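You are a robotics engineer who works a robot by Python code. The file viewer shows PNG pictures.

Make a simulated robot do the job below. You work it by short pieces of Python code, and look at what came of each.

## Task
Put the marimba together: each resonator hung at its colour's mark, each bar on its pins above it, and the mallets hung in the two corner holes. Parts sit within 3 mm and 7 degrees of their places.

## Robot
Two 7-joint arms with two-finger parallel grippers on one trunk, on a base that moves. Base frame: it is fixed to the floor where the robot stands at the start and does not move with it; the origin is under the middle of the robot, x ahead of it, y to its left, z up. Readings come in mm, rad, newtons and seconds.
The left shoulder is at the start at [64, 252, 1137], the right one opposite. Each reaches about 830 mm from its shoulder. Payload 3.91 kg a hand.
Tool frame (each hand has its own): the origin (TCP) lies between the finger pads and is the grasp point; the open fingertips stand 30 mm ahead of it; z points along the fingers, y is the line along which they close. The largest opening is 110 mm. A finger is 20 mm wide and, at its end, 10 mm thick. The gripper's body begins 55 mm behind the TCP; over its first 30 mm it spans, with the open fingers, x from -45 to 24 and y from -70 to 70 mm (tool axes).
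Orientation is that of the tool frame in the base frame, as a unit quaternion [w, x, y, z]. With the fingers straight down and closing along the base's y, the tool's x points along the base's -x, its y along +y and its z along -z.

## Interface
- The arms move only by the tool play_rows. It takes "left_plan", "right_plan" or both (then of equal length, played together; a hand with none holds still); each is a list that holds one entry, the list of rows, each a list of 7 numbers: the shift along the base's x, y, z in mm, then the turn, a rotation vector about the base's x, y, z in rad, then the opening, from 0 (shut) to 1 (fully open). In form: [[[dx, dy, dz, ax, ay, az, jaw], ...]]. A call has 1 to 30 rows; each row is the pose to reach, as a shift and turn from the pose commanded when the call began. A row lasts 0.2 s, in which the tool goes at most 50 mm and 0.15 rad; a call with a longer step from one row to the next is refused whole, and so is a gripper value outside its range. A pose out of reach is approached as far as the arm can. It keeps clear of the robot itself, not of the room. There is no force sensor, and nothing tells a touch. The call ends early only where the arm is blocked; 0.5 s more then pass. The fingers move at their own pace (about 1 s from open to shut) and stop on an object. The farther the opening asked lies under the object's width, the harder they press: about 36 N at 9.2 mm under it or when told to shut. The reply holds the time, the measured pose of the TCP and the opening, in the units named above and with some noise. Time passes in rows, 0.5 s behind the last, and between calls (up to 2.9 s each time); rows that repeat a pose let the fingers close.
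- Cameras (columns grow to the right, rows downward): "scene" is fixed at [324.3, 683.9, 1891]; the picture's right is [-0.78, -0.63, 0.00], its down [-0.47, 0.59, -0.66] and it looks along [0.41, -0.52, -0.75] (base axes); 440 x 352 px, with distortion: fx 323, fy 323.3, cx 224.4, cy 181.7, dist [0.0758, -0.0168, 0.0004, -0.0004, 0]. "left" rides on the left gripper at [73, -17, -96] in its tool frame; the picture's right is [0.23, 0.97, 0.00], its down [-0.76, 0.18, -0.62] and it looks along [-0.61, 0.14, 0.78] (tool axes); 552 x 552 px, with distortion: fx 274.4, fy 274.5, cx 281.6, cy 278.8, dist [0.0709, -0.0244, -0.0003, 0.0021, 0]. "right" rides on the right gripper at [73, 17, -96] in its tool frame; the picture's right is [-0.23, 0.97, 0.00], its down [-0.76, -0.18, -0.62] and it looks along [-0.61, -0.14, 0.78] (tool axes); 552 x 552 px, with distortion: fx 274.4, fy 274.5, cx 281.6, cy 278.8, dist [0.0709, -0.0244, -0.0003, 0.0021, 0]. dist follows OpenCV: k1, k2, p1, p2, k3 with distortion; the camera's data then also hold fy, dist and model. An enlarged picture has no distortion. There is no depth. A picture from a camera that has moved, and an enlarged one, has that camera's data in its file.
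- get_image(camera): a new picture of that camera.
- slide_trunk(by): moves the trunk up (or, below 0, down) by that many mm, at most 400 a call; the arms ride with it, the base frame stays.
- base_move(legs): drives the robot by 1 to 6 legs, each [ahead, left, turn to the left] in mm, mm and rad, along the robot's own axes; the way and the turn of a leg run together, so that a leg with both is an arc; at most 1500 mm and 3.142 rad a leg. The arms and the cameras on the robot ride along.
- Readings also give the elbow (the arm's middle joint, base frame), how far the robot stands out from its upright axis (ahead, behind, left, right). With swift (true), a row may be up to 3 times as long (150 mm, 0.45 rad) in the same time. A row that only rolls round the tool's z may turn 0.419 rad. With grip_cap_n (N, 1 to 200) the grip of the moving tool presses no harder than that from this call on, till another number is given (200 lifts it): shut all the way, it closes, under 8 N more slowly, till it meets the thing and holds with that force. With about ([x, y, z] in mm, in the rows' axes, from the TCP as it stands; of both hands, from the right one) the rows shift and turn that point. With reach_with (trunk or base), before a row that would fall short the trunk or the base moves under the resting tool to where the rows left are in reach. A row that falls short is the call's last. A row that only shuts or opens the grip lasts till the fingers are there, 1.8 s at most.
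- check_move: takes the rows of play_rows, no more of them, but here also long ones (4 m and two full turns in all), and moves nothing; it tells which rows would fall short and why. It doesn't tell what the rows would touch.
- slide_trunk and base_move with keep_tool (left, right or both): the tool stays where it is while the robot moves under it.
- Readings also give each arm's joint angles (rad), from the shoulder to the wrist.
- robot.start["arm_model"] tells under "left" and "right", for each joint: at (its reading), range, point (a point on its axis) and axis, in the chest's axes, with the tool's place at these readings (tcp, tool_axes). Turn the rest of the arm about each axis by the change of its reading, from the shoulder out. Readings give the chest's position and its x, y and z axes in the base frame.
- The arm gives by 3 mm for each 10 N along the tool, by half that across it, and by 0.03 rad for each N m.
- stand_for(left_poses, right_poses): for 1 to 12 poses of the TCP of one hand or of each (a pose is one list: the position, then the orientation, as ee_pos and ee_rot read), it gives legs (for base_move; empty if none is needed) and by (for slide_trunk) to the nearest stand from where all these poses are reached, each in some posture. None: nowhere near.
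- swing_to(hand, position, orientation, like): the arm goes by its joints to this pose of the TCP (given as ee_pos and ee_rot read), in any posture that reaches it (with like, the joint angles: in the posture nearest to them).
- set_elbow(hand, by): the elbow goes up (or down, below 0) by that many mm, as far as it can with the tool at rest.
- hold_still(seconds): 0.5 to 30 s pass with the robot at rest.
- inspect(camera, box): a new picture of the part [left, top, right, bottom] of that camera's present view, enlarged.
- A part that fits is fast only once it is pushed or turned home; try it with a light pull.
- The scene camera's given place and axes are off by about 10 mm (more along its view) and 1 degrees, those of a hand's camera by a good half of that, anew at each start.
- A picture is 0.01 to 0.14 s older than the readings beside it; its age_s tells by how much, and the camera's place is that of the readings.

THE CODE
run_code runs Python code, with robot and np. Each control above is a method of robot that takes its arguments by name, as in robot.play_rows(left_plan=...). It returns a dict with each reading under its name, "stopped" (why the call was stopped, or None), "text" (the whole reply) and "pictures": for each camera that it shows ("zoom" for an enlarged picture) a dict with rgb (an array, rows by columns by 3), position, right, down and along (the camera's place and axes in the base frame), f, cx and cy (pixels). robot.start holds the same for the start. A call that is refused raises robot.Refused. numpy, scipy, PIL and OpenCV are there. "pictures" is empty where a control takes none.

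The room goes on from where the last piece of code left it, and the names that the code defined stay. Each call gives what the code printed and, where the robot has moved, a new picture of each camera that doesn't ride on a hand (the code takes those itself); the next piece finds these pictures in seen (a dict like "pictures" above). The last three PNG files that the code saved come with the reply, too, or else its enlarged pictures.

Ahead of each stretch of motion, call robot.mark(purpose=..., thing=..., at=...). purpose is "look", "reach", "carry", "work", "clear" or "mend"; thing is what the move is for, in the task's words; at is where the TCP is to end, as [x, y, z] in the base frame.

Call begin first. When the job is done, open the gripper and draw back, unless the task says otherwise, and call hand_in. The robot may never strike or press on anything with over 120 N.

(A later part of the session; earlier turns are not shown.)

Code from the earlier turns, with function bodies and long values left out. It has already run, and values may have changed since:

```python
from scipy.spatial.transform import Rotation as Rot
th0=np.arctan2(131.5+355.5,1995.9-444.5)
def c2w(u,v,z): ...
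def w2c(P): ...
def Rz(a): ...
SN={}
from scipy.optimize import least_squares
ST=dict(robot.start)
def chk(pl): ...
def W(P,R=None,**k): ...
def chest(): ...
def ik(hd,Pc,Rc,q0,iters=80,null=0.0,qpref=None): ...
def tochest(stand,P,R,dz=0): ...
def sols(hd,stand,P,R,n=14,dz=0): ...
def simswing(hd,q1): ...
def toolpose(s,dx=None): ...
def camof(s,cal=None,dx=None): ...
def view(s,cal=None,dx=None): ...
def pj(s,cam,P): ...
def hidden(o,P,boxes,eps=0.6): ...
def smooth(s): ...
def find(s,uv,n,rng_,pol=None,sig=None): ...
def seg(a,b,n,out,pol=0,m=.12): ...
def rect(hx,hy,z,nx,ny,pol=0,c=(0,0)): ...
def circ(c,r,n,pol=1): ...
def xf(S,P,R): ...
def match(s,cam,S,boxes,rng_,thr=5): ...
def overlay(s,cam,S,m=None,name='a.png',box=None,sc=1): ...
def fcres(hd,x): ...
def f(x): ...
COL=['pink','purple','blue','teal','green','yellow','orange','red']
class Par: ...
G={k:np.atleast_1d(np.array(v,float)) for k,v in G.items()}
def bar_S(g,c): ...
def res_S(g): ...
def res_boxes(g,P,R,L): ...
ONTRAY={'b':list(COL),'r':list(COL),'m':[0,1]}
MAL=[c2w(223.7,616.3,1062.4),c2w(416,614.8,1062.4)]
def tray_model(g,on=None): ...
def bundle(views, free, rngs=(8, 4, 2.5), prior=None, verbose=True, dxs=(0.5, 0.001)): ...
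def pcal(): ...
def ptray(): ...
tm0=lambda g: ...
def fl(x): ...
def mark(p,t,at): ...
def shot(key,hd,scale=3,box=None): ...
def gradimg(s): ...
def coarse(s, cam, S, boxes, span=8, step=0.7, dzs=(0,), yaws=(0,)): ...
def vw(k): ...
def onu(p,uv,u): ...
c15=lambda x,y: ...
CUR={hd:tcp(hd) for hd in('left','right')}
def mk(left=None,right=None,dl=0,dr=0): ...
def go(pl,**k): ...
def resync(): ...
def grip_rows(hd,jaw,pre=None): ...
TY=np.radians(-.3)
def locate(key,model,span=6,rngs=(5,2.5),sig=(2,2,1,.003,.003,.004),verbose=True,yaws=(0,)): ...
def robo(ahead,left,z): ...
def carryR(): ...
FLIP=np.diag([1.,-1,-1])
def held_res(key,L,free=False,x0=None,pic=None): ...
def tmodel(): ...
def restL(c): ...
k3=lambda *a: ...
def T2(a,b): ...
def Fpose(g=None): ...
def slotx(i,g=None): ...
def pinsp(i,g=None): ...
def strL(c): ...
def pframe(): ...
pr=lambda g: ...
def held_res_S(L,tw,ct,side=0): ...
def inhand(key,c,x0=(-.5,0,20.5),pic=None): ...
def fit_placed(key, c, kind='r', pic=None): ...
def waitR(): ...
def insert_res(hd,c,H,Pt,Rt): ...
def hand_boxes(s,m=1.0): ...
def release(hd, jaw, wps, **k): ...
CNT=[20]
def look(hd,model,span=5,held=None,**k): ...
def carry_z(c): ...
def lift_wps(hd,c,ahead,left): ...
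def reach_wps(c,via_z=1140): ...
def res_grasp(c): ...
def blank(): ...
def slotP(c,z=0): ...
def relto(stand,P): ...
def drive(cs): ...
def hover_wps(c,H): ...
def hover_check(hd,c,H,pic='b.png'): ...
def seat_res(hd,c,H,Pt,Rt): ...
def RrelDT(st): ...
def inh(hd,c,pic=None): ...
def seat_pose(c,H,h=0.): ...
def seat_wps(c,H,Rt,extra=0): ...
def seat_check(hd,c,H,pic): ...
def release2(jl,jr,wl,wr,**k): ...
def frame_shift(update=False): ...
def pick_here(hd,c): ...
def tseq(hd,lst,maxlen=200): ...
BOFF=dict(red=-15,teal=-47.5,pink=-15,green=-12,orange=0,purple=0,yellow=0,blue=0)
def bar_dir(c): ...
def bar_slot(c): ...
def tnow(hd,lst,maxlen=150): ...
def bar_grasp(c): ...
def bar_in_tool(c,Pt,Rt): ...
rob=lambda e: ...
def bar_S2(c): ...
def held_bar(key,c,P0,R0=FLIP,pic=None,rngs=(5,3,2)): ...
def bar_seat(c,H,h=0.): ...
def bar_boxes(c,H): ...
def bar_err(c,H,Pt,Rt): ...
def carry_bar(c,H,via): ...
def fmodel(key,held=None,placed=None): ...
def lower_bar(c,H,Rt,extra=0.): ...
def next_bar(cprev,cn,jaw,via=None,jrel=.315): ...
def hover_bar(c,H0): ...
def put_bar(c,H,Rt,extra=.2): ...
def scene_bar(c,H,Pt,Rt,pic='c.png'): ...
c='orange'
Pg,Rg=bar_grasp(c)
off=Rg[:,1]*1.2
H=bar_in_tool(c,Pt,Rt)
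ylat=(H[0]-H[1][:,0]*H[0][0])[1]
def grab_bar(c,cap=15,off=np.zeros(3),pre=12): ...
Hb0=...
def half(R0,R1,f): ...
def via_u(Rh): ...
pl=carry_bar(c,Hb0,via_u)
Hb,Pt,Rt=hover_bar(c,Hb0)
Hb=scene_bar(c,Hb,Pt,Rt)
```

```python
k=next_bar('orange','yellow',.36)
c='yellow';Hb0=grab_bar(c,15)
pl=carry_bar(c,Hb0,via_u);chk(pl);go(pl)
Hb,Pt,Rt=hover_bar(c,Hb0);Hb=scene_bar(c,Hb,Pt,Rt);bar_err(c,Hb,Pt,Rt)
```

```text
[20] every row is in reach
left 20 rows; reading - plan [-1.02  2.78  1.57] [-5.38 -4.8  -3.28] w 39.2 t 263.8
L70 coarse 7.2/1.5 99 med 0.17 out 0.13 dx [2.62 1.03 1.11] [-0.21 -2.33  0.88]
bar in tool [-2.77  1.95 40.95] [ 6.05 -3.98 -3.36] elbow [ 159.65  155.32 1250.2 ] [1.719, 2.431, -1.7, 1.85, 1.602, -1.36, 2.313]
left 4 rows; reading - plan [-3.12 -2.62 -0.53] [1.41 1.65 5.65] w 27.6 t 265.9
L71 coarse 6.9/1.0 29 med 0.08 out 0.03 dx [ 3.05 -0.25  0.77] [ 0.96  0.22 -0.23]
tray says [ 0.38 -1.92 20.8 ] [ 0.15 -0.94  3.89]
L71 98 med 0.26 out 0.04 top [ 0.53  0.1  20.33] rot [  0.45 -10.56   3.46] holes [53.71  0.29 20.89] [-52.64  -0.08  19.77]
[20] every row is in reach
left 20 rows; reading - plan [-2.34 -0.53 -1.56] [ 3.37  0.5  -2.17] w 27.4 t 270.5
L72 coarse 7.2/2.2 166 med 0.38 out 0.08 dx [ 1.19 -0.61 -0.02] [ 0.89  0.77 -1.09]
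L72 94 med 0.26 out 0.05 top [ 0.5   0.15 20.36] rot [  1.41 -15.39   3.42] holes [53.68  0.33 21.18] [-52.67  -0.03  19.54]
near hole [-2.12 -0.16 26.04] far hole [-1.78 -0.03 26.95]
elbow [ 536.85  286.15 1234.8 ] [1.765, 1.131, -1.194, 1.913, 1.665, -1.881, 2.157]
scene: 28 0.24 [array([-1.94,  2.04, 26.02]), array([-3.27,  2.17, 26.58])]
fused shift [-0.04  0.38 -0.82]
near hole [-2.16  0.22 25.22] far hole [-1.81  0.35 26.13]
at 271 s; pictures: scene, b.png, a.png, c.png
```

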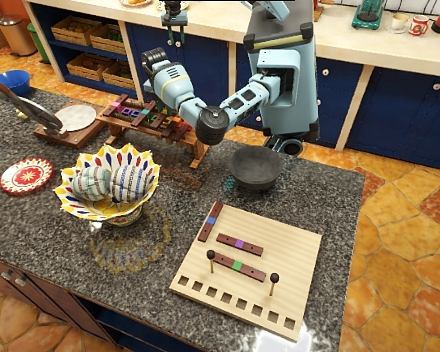

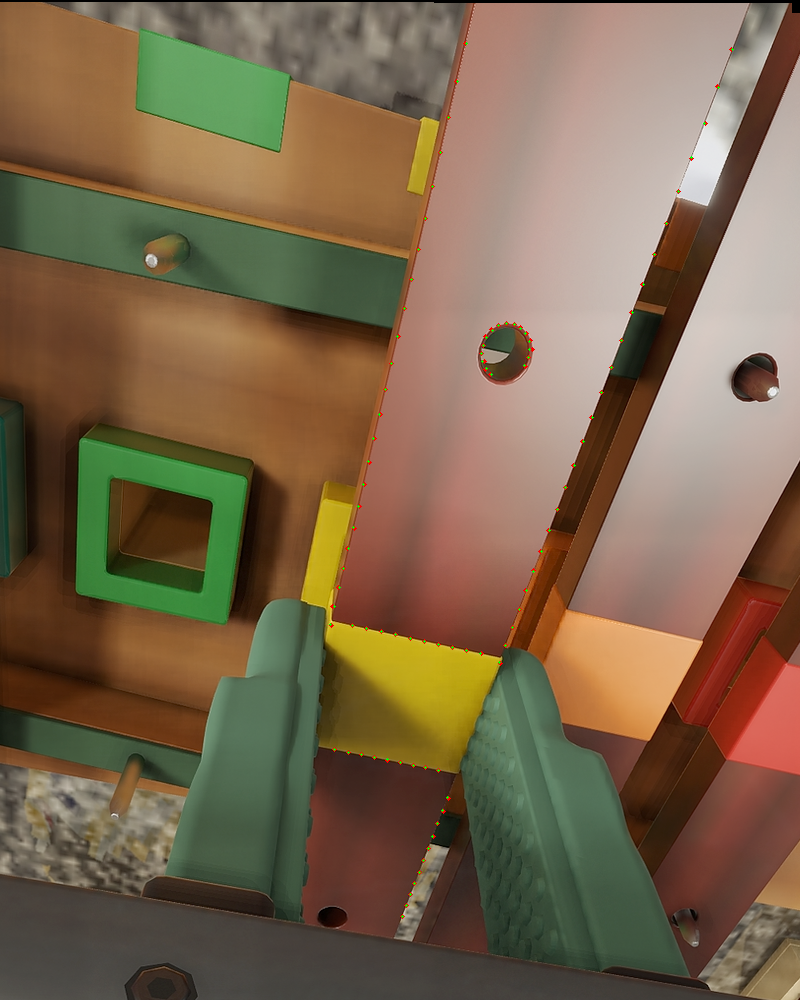

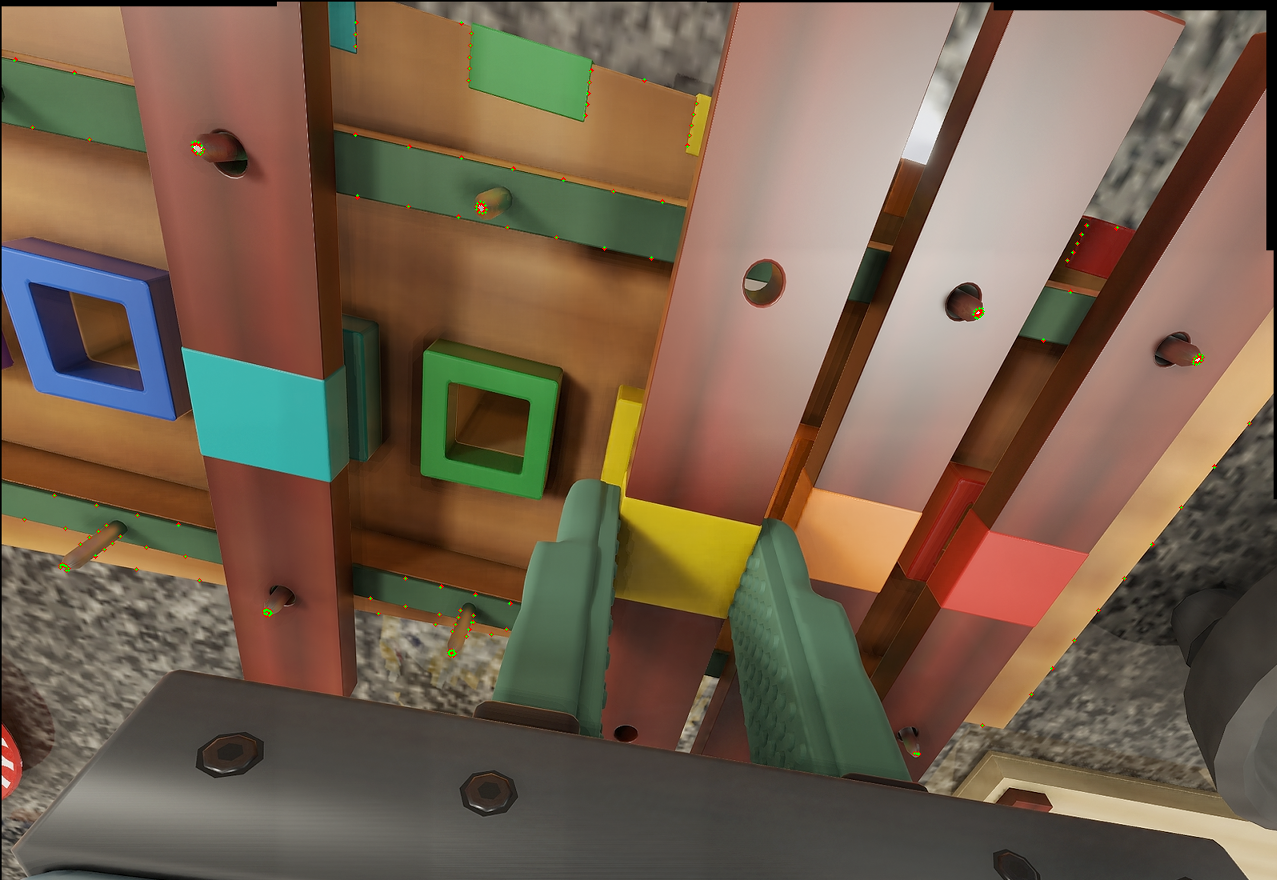

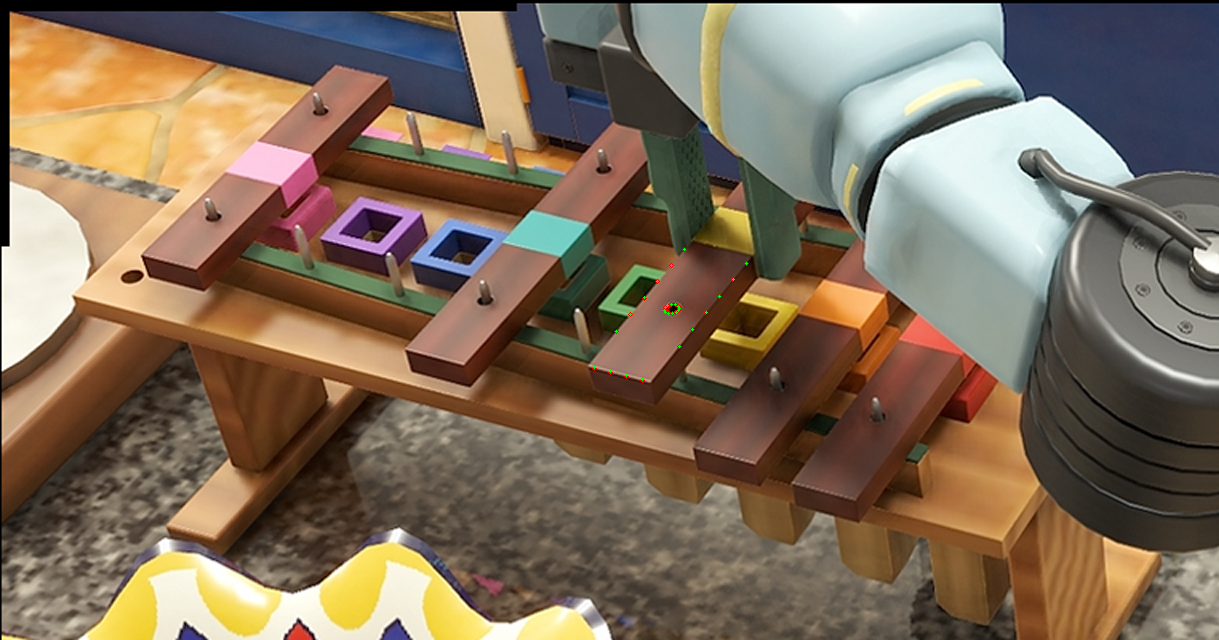

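```python
def repitch(c,H,pitch):
    hs=G['bs'][COL.index(c)]/2;near=H[0]+H[1][:,0]*hs;rv=Rot.from_matrix(H[1]@FLIP.T).as_rotvec();rv[1]=pitch
    R=Rot.from_rotvec(rv).as_matrix()@FLIP;return near-R[:,0]*hs,R
Hb=repitch(c,held_bar('L%d'%CNT[0],c,*Hb0),-.002);Hb=scene_bar(c,Hb,Pt,Rt);bar_err(c,Hb,Pt,Rt)
e=put_bar(c,Hb,Rt)
```

```text
L72 94 med 0.26 out 0.05 top [ 0.5   0.15 20.36] rot [  1.41 -15.39   3.42] holes [53.68  0.33 21.18] [-52.67  -0.03  19.54]
scene: 28 0.2 [array([-1.87,  0.47, 26.05]), array([-2.32,  0.6 , 25.38])]
fused shift [ 0.01  0.13 -0.26]
near hole [-2.11 -0.18 25.78] far hole [-1.77 -0.05 25.26]
[5] every row is in reach
left 5 rows; reading - plan [-0.39  0.59  0.43] [-1.01  1.44  0.45] w 27.4 t 271.8
L73 coarse 6.7/2.3 112 med 0.61 out 0.14 dx [ 1.17 -1.6   0.4 ] [-0.59  0.33  0.13]
L73 95 med 0.26 out 0.05 top [ 0.48  0.19 20.45] rot [  2.3  -14.05   2.33] holes [53.65  0.31 21.2 ] [-52.7    0.07  19.7 ]
near hole [-0.17 -0.93  0.62] far hole [ 0.04 -0.8   1.51]
scene: 28 0.21 [array([0.23, 0.49, 0.68]), array([-0.92,  0.61,  1.24])]
fused shift [ 0.01  0.24 -0.47]
at 272 s; pictures: scene, b.png, c.png
```

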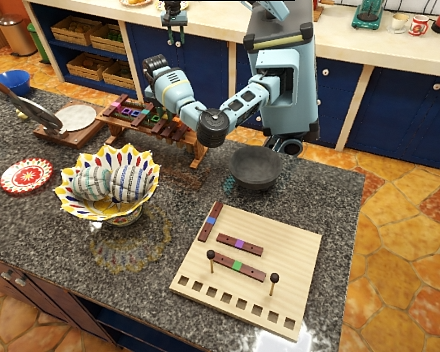

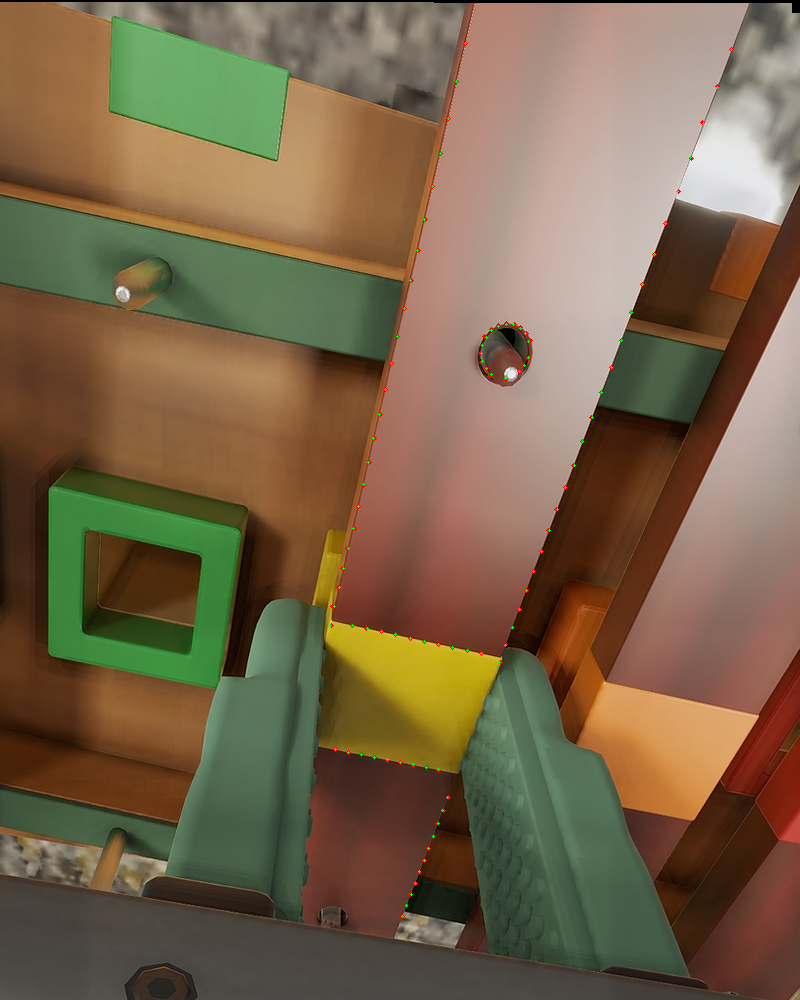

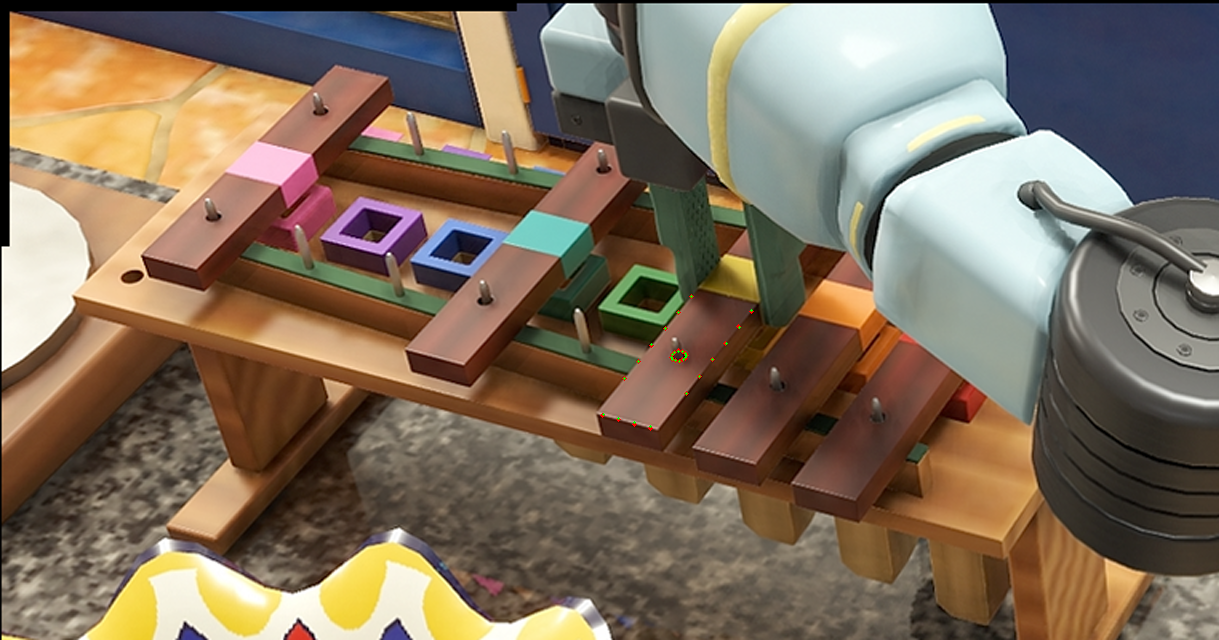

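```python
_hb=held_bar
def held_bar(key,c,P0,R0=FLIP,pic=None,rngs=(5,3,2)):
    H=_hb(key,c,P0,R0,pic,rngs);p0=Rot.from_matrix(R0@FLIP.T).as_rotvec()[1];p1=Rot.from_matrix(H[1]@FLIP.T).as_rotvec()[1]
    return repitch(c,H,p0) if abs(p1-p0)<.025 else H
BOFF['purple']=-5
k=next_bar('yellow','purple',.36)
c='purple';Hb0=grab_bar(c,15)
pl=carry_bar(c,Hb0,via_u);chk(pl);go(pl)
Hb,Pt,Rt=hover_bar(c,Hb0);Hb=scene_bar(c,Hb,Pt,Rt);bar_err(c,Hb,Pt,Rt)
```

```text
[22] every row is in reach
left 22 rows; reading - plan [-1.43  2.15  0.37] [ 1.38  4.25 -1.28] w 39.4 t 277.1
L74 coarse 7.1/1.5 97 med 0.45 out 0.14 dx [ 3.45  0.58 -0.22] [0.56 1.76 2.05]
bar in tool [-7.11  1.39 40.  ] [-1.52  4.59 -1.87] elbow [ 234.38  234.47 1255.4 ] [1.621, 2.112, -1.679, 1.344, 1.737, -1.323, 2.129]
left 4 rows; reading - plan [-4.23 -1.85  0.37] [ 4.52 -4.81  5.21] w 27.5 t 279.1
L75 coarse 7.9/1.2 35 med 0.26 out 0.14 dx [2.65 0.67 0.32] [-2.71 -1.3  -0.14]
tray says [-4.5  -0.88 20.97] [ 0.18 -3.9   5.38]
L75 110 med 0.33 out 0.10 top [-4.48  0.18 20.88] rot [  0.54 -11.17   4.46] holes [38.63  0.38 21.36] [-47.59  -0.01  20.39]
[24] every row is in reach
left 24 rows; reading - plan [-4.21  1.46 -0.65] [-0.17 -1.13 -1.56] w 27.5 t 284.4
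L76 coarse 7.5/2.4 167 med 0.45 out 0.10 dx [ 0.53 -0.57 -0.04] [2.07 1.64 1.03]
L76 114 med 0.46 out 0.04 top [-4.43  0.2  20.94] rot [ 1.75 -6.49  2.41] holes [38.69  0.3  21.22] [-47.54   0.09  20.66]
near hole [-2.51  1.07 27.01] far hole [-2.5   0.95 27.11]
elbow [ 680.53  192.62 1263.2 ] [1.937, 0.609, -1.429, 1.058, 1.552, -1.791, 1.822]
scene: 30 0.21 [array([-2.24,  1.57, 27.1 ]), array([-2.72,  1.45, 26.98])]
fused shift [ 0.03  0.09 -0.11]
near hole [-2.48  1.16 26.9 ] far hole [-2.47  1.04 27.  ]
at 284 s; pictures: scene, b.png, a.png, c.png
```

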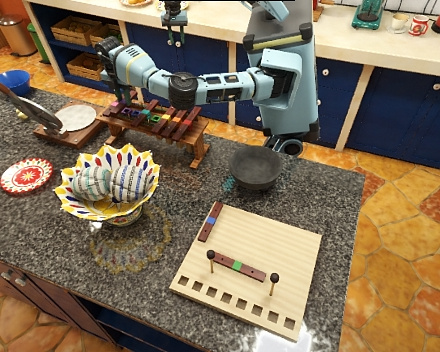

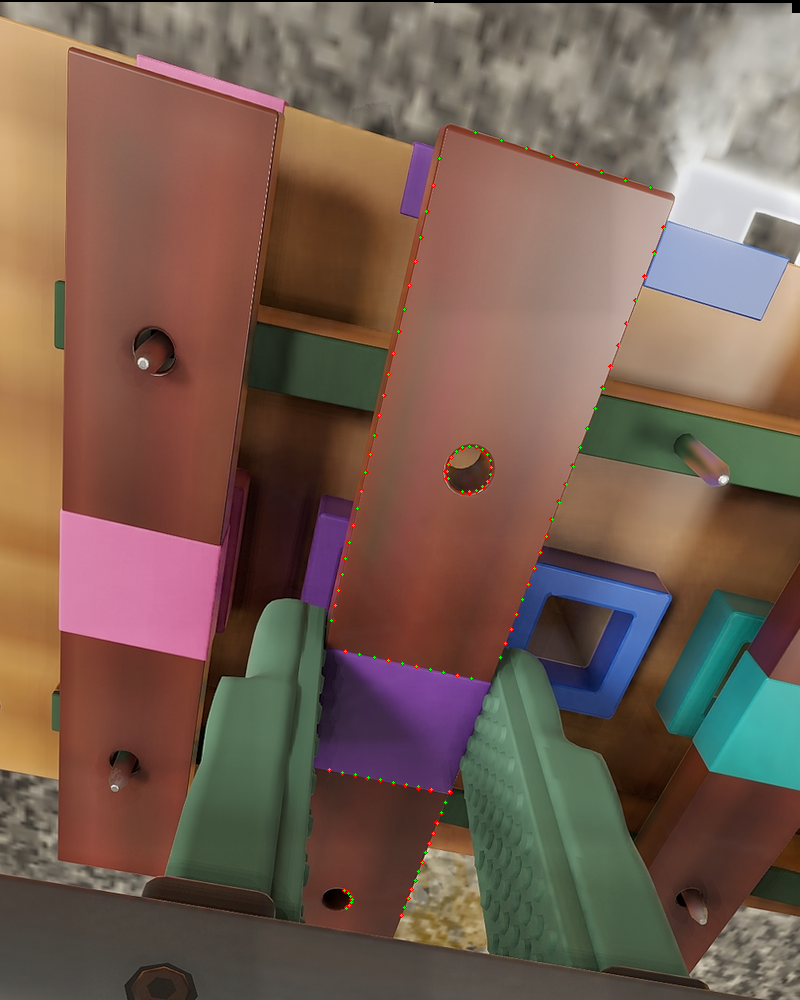

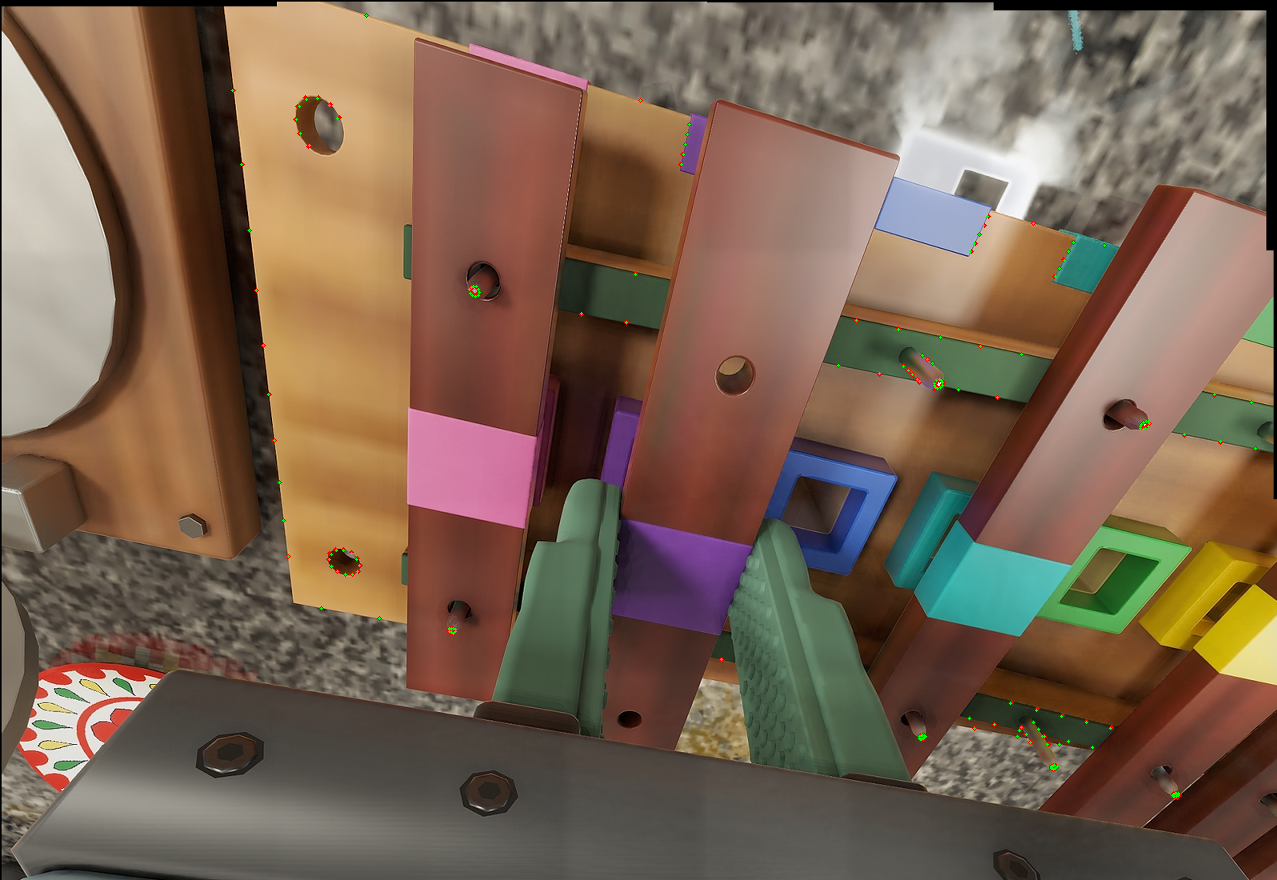

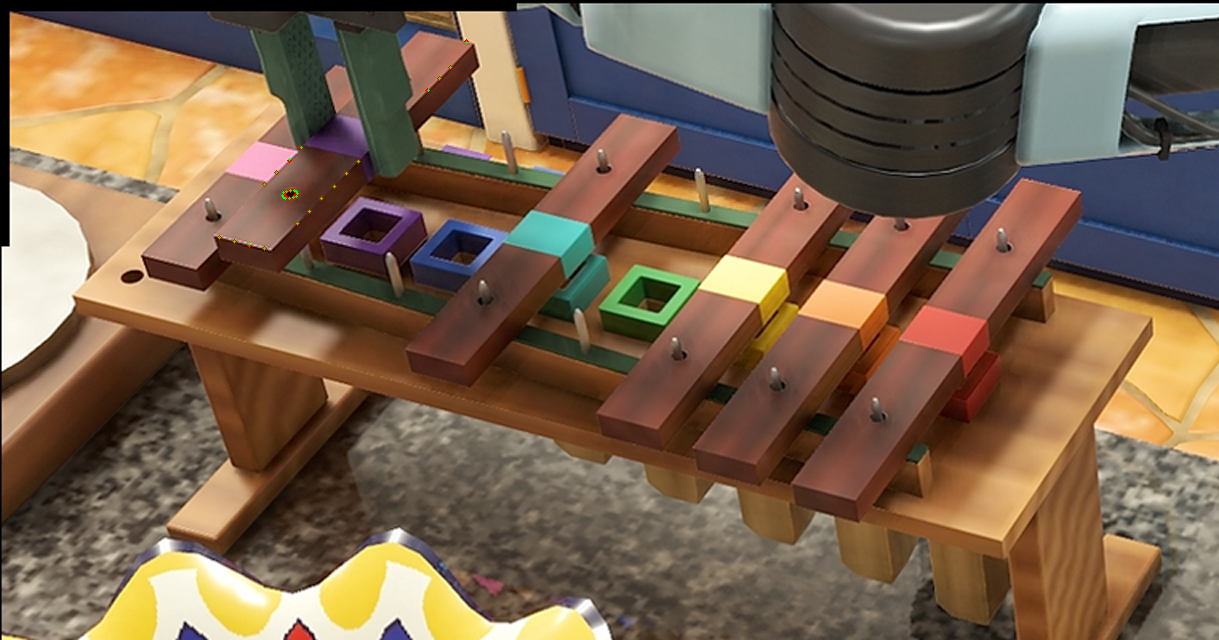

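```python
e=put_bar(c,Hb,Rt)
```

```text
[5] every row is in reach
left 5 rows; reading - plan [-0.21 -0.3   1.08] [-0.43 -1.46  3.32] w 27.5 t 285.7
L77 coarse 7.4/2.5 131 med 0.72 out 0.11 dx [ 0.81 -0.52  0.44] [2.3  0.77 0.57]
L77 112 med 0.32 out 0.05 top [-4.38  0.23 20.83] rot [  3.04 -13.66   2.46] holes [38.73  0.33 21.42] [-47.49   0.12  20.24]
near hole [ 1.03 -1.15  0.87] far hole [ 1.03 -1.27  0.89]
scene: 31 0.11 [array([ 1.45, -0.55,  0.89]), array([ 0.86, -0.67,  0.8 ])]
fused shift [ 0.04  0.12 -0.14]
at 286 s; pictures: scene, b.png, c.png
```

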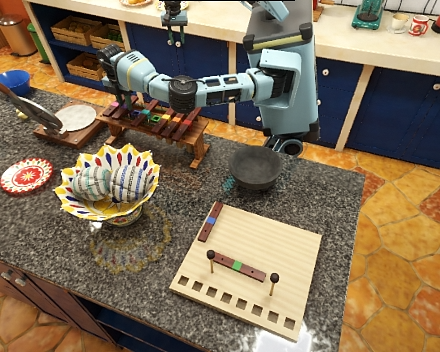

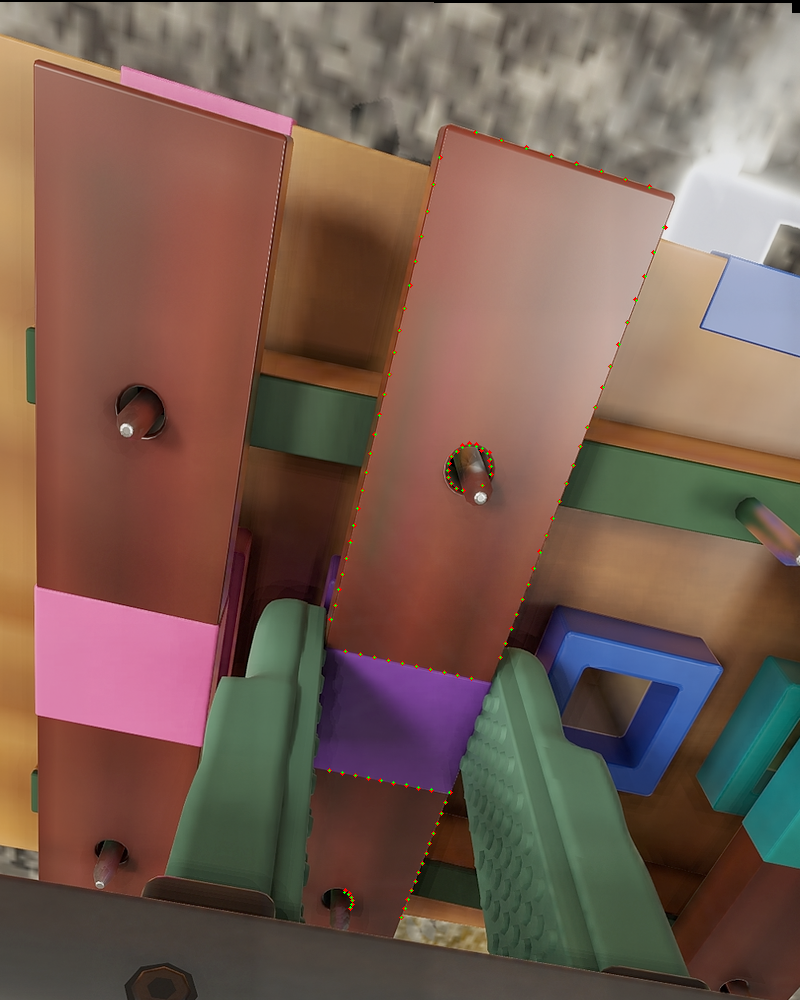

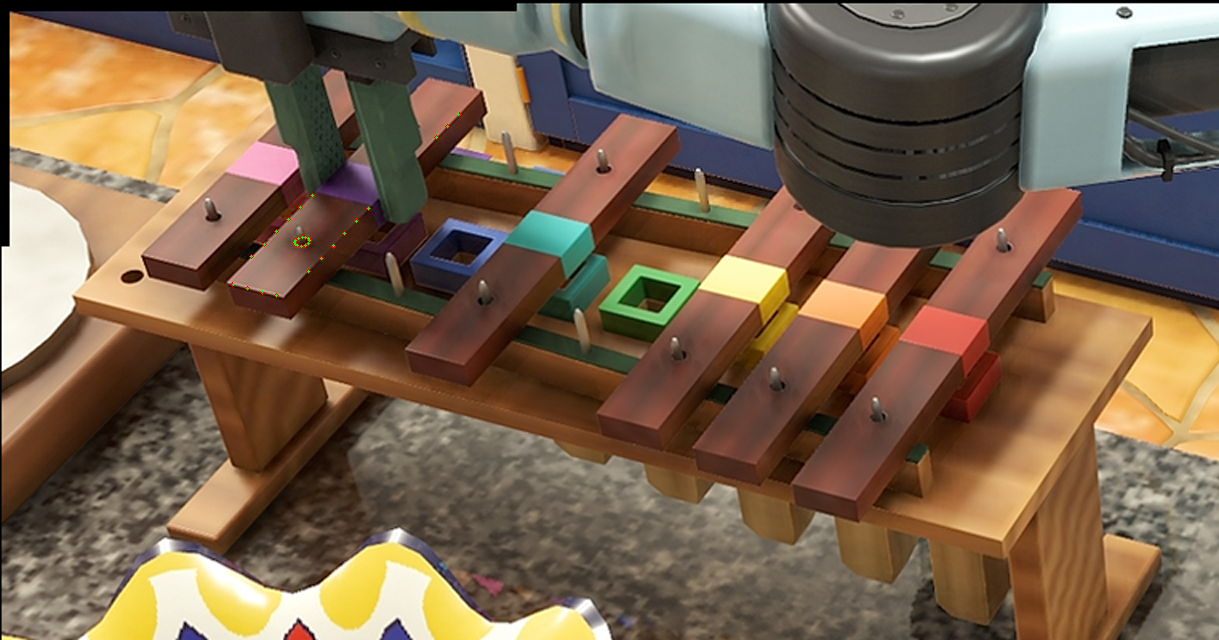

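```python
def grab_bar(c,cap=15,off=np.zeros(3),pre=12):
    Pg,Rg=bar_grasp(c);Pg=Pg+off;mark('reach',c+' bar',Pg);Rt=CUR['left'][1]
    Rg=Rot.from_rotvec(Rot.from_matrix(Rg@Rt.T).as_rotvec()*.7).as_matrix()@Rt
    go(grip_rows('left',0.,mk(left=[W(Pg+[0,0,pre],Rg,v=6,r=1),W(Pg,v=8)])),grip_cap_n=cap)
    assert 25.5<ST['left_width']<29
    k,Pt,Rt=look('left','tray',span=5)
    H=bar_in_tool(c,Pt,Rt);print('tray says',H[0],Rot.from_matrix(H[1]@FLIP.T).as_rotvec()*1000)
    ONTRAY['b'].remove(c)
    rv=np.clip(Rot.from_matrix(H[1]@FLIP.T).as_rotvec()*[.5,.6,0],-.004,.004)+[0,0,.002];R0=Rot.from_rotvec(rv).as_matrix()@FLIP
    P0=H[0]*[1,0,1]+[0,.25+.002*H[0][0],0]
    return held_bar(k,c,P0,R0,pic='b.png',rngs=(8,4,2))
BOFF['blue']=-5
k=next_bar('purple','blue',.36)
c='blue';Hb0=grab_bar(c,15)
pl=carry_bar(c,Hb0,lambda Rh:[W(c2w(495,410,1100),Rh,r=50),W(c2w(570,235,1172),r=90)]);chk(pl);go(pl)
Hb,Pt,Rt=hover_bar(c,Hb0);Hb=scene_bar(c,Hb,Pt,Rt);bar_err(c,Hb,Pt,Rt)
```

```text
[22] every row is in reach
left 22 rows; reading - plan [-2.92  1.42  0.37] [-2.05  3.98 -0.12] w 39.3 t 291.0
L78 coarse 7.1/1.6 52 med 0.27 out 0.12 dx [ 1.92 -2.06  0.57] [14.43  1.   -0.67]
bar in tool [-4.49 -0.33 38.4 ] [ 0.67 14.25 -1.18] elbow [ 254.19  248.48 1245.8 ] [1.686, 2.019, -1.655, 1.627, 1.614, -1.37, 0.967]
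left 4 rows; reading - plan [0.28 1.82 1.77] [-14.01  -1.61  -1.37] w 27.3 t 292.9
L79 coarse 6.7/1.5 31 med 0.34 out 0.06 dx [ 1.28 -2.23  1.66] [ 0.88 -0.47 -0.79]
tray says [-6.3   0.28 22.53] [ 1.2  -7.45 -1.49]
L79 105 med 0.30 out 0.07 top [-6.3   0.28 22.56] rot [-0.32 -6.18 -2.02] holes [39.42  0.19 22.85] [-52.02   0.37  22.28]
[20] every row is in reach
left 20 rows; reading - plan [ 0.09  3.44 -1.23] [-1.83  0.51  4.92] w 27.5 t 297.4
L80 coarse 7.1/2.3 183 med 0.46 out 0.13 dx [ 2.22 -1.01 -0.99] [ 1.35 -0.8  -2.57]
L80 110 med 0.16 out 0.14 top [-6.25  0.36 22.66] rot [ -0.31 -10.49   0.16] holes [39.47  0.36 23.14] [-51.96   0.35  22.18]
near hole [ 2.13  0.85 26.8 ] far hole [ 2.15  0.98 26.73]
elbow [ 652.78  223.76 1257.8 ] [1.918, 0.745, -1.405, 1.309, 1.583, -1.808, 1.937]
scene: 30 0.11 [array([ 2.85,  0.12, 26.9 ]), array([ 2.75,  0.24, 26.83])]
fused shift [ 0.09 -0.16  0.39]
near hole [ 2.22  0.69 27.19] far hole [ 2.24  0.82 27.13]
at 297 s; pictures: scene, b.png, a.png, c.png
```

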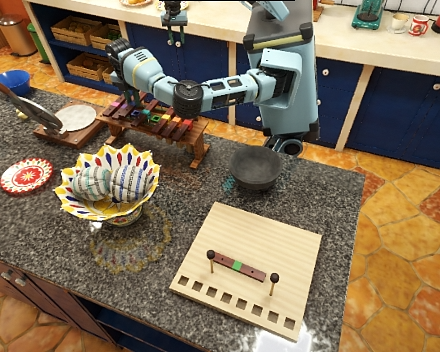

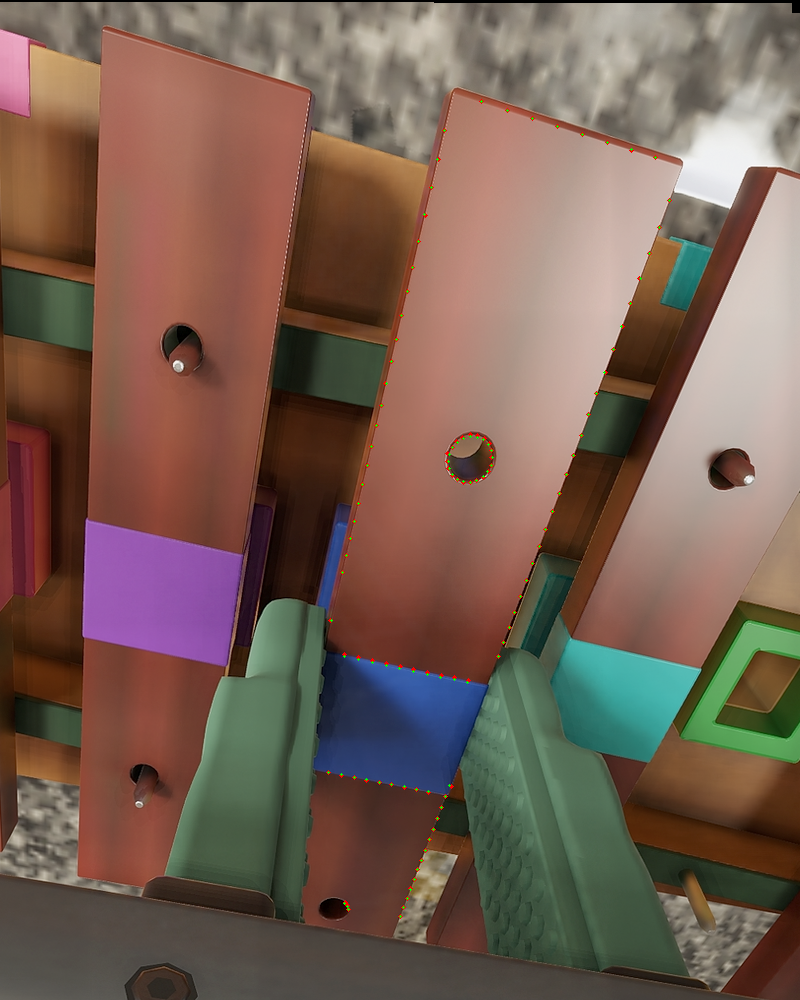

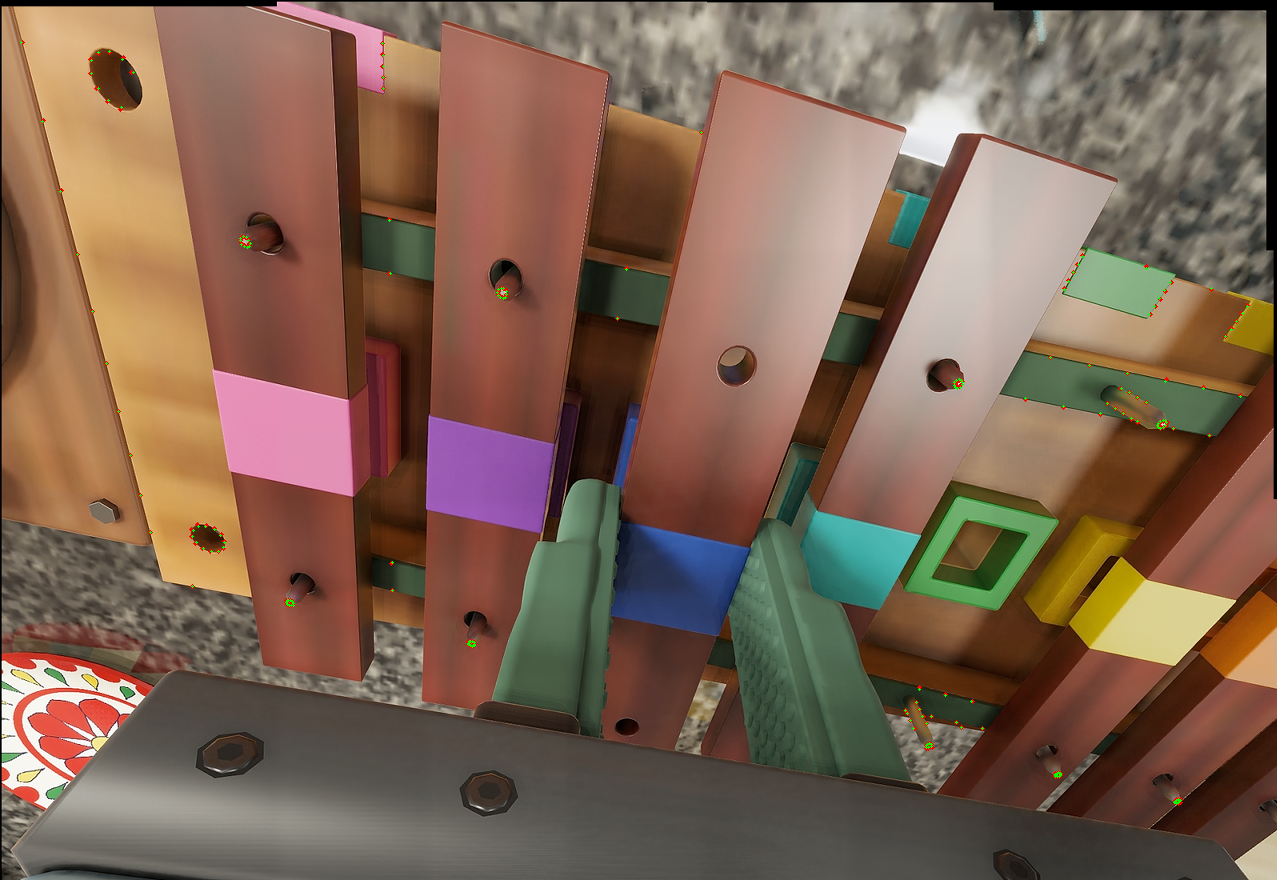

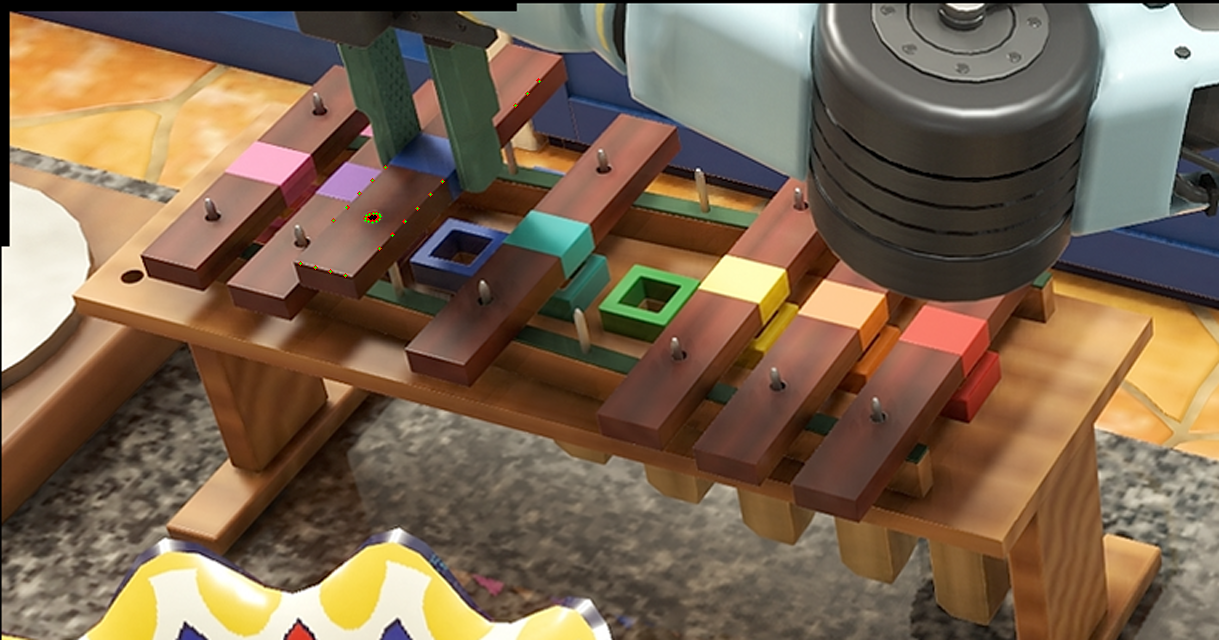

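```python
e=put_bar(c,Hb,Rt)
```

```text
[5] every row is in reach
left 5 rows; reading - plan [-1.74  1.04  1.07] [-1.72  0.86 -0.01] w 27.5 t 298.6
L81 coarse 7.1/2.4 117 med 0.53 out 0.09 dx [ 0.46 -1.14 -0.49] [ 0.45 -1.26  0.57]
L81 109 med 0.20 out 0.13 top [-6.25  0.37 22.61] rot [ -0.44 -10.43  -0.12] holes [39.47  0.37 23.08] [-51.97   0.38  22.13]
near hole [-1.11  0.35  0.18] far hole [-1.12  0.47  0.2 ]
scene: 28 0.17 [array([-0.45, -0.47,  0.33]), array([-0.52, -0.35,  0.29])]
fused shift [ 0.09 -0.19  0.43]
at 299 s; pictures: scene, b.png, c.png
```

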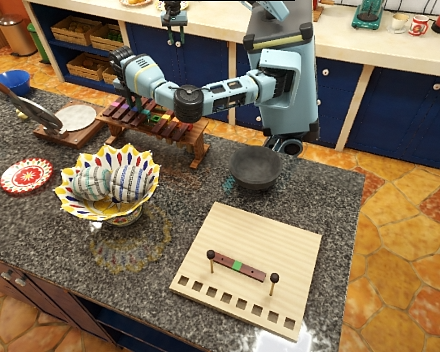

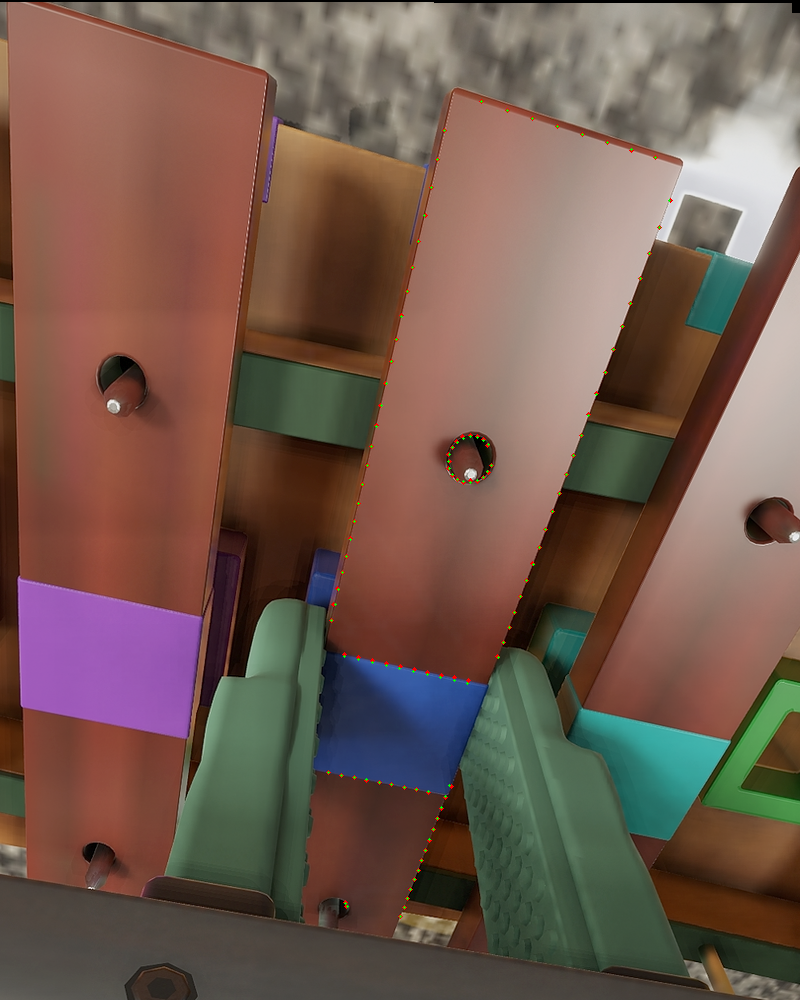

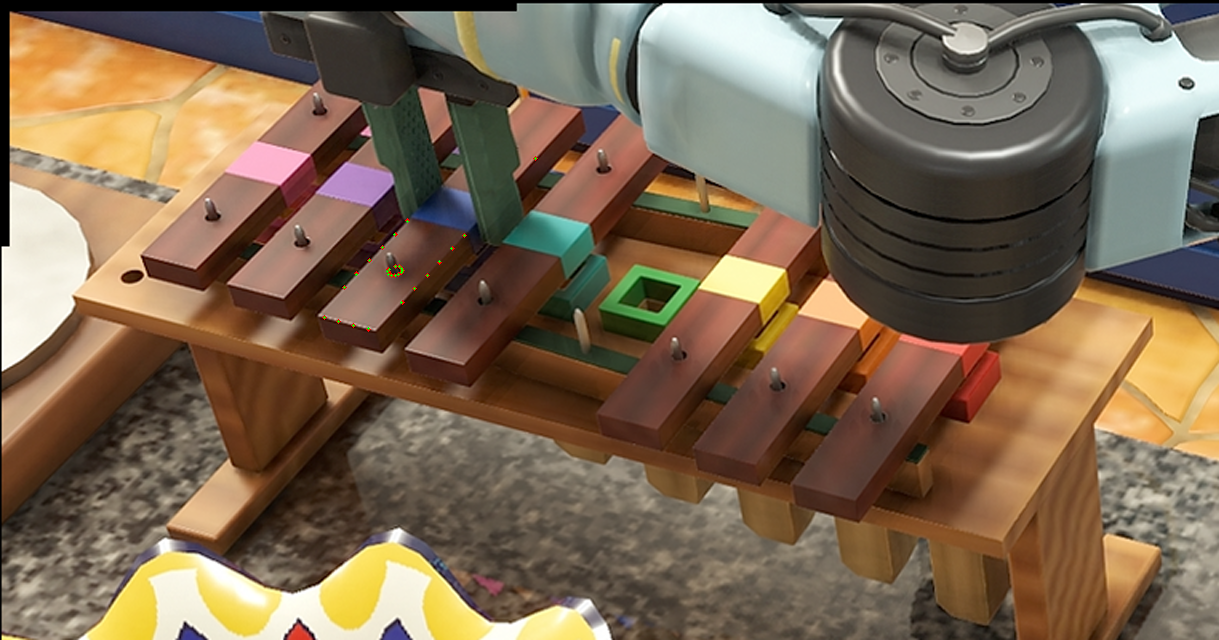

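```python
def locate(key,model,span=6,rngs=(5,2.5),sig=(2.5,2.5,1,.0025,.0025,.003),verbose=True,yaws=(0,)):
    s=SN[key];S,B=model(G);dx=np.zeros(6);sig=np.array(sig,float)
    b=coarse(s,camof(s),S,B,span=span,dzs=(-1.2,0,1.2),yaws=yaws);dx[:3]=b[1];dx[5]=b[2]
    for rg_ in rngs:
        i,q,n=match(s,camof(s,dx=dx),S,B,rg_)
        E=lambda x:((pj(s,camof(s,dx=x),S[i,:3])-q)*n).sum(1)
        dx=least_squares(lambda x:np.r_[rob(E(x)),x/sig],dx,x_scale=[1,1,1,.003,.003,.003]).x
    e=E(dx);G['dx_'+key]=dx;s['m']=(i,q,n);s['S']=S
    if verbose: print(key,'coarse %.1f/%.1f'%(b[0],b[3]),len(e),'med %.2f out %.2f'%(np.median(np.abs(e)),np.mean(np.abs(e)>1.5)),'dx',dx[:3],dx[3:]*1000)
    return toolpose(s,dx)
def tmodel():
    on={k:list(v) for k,v in ONTRAY.items()}
    def fn(g):
        S=[xf(rect(13.7,13.7,0,6,6,1),np.r_[g['r_'+c][:2],943.3],Rz(th0+TY)) for c in COL if c not in on['r']];B=[]
        for c in on['b']:
            b=g['b_'+c];P=np.r_[b[:2],g['zb'][0]];R=Rz(b[2]);S.append(xf(bar_S2(c),P,R));B.append((P-[0,0,6],R,np.array([g['bL'][COL.index(c)]/2,g['bw'][0]/2,6])))
        for m in on['m']: B+=[(MAL[m]-[0,0,12],np.eye(3),np.array([14.,14,13])),(MAL[m]-[0,0,60],np.eye(3),np.array([5,5,60]))]
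        return np.vstack(S),B
    return fn
Pg,Rg=bar_grasp('green');R0=CUR['left'][1]
k=next_bar('blue','green',.36,via=[W(c2w(590,225,1165),half(R0,Rg,.4),jaw=.36,r=100),W(c2w(336,552,1110),Rg,r=45)])
```

```text
[26] every row is in reach
left 26 rows; reading - plan [-2.98  1.84  0.47] [ 0.24 -1.99  1.27] w 39.5 t 304.4
L82 coarse 7.4/1.5 225 med 0.42 out 0.09 dx [-0.05 -0.96  0.48] [ 4.87 -0.05  0.85]
bar in tool [-13.7   -0.62  39.68] [ 7.33  1.99 -0.39] elbow [ 293.33  270.99 1229.6 ] [1.77, 1.88, -1.778, 0.744, 1.775, -1.407, -1.424]
at 304 s; pictures: scene, a.png
```

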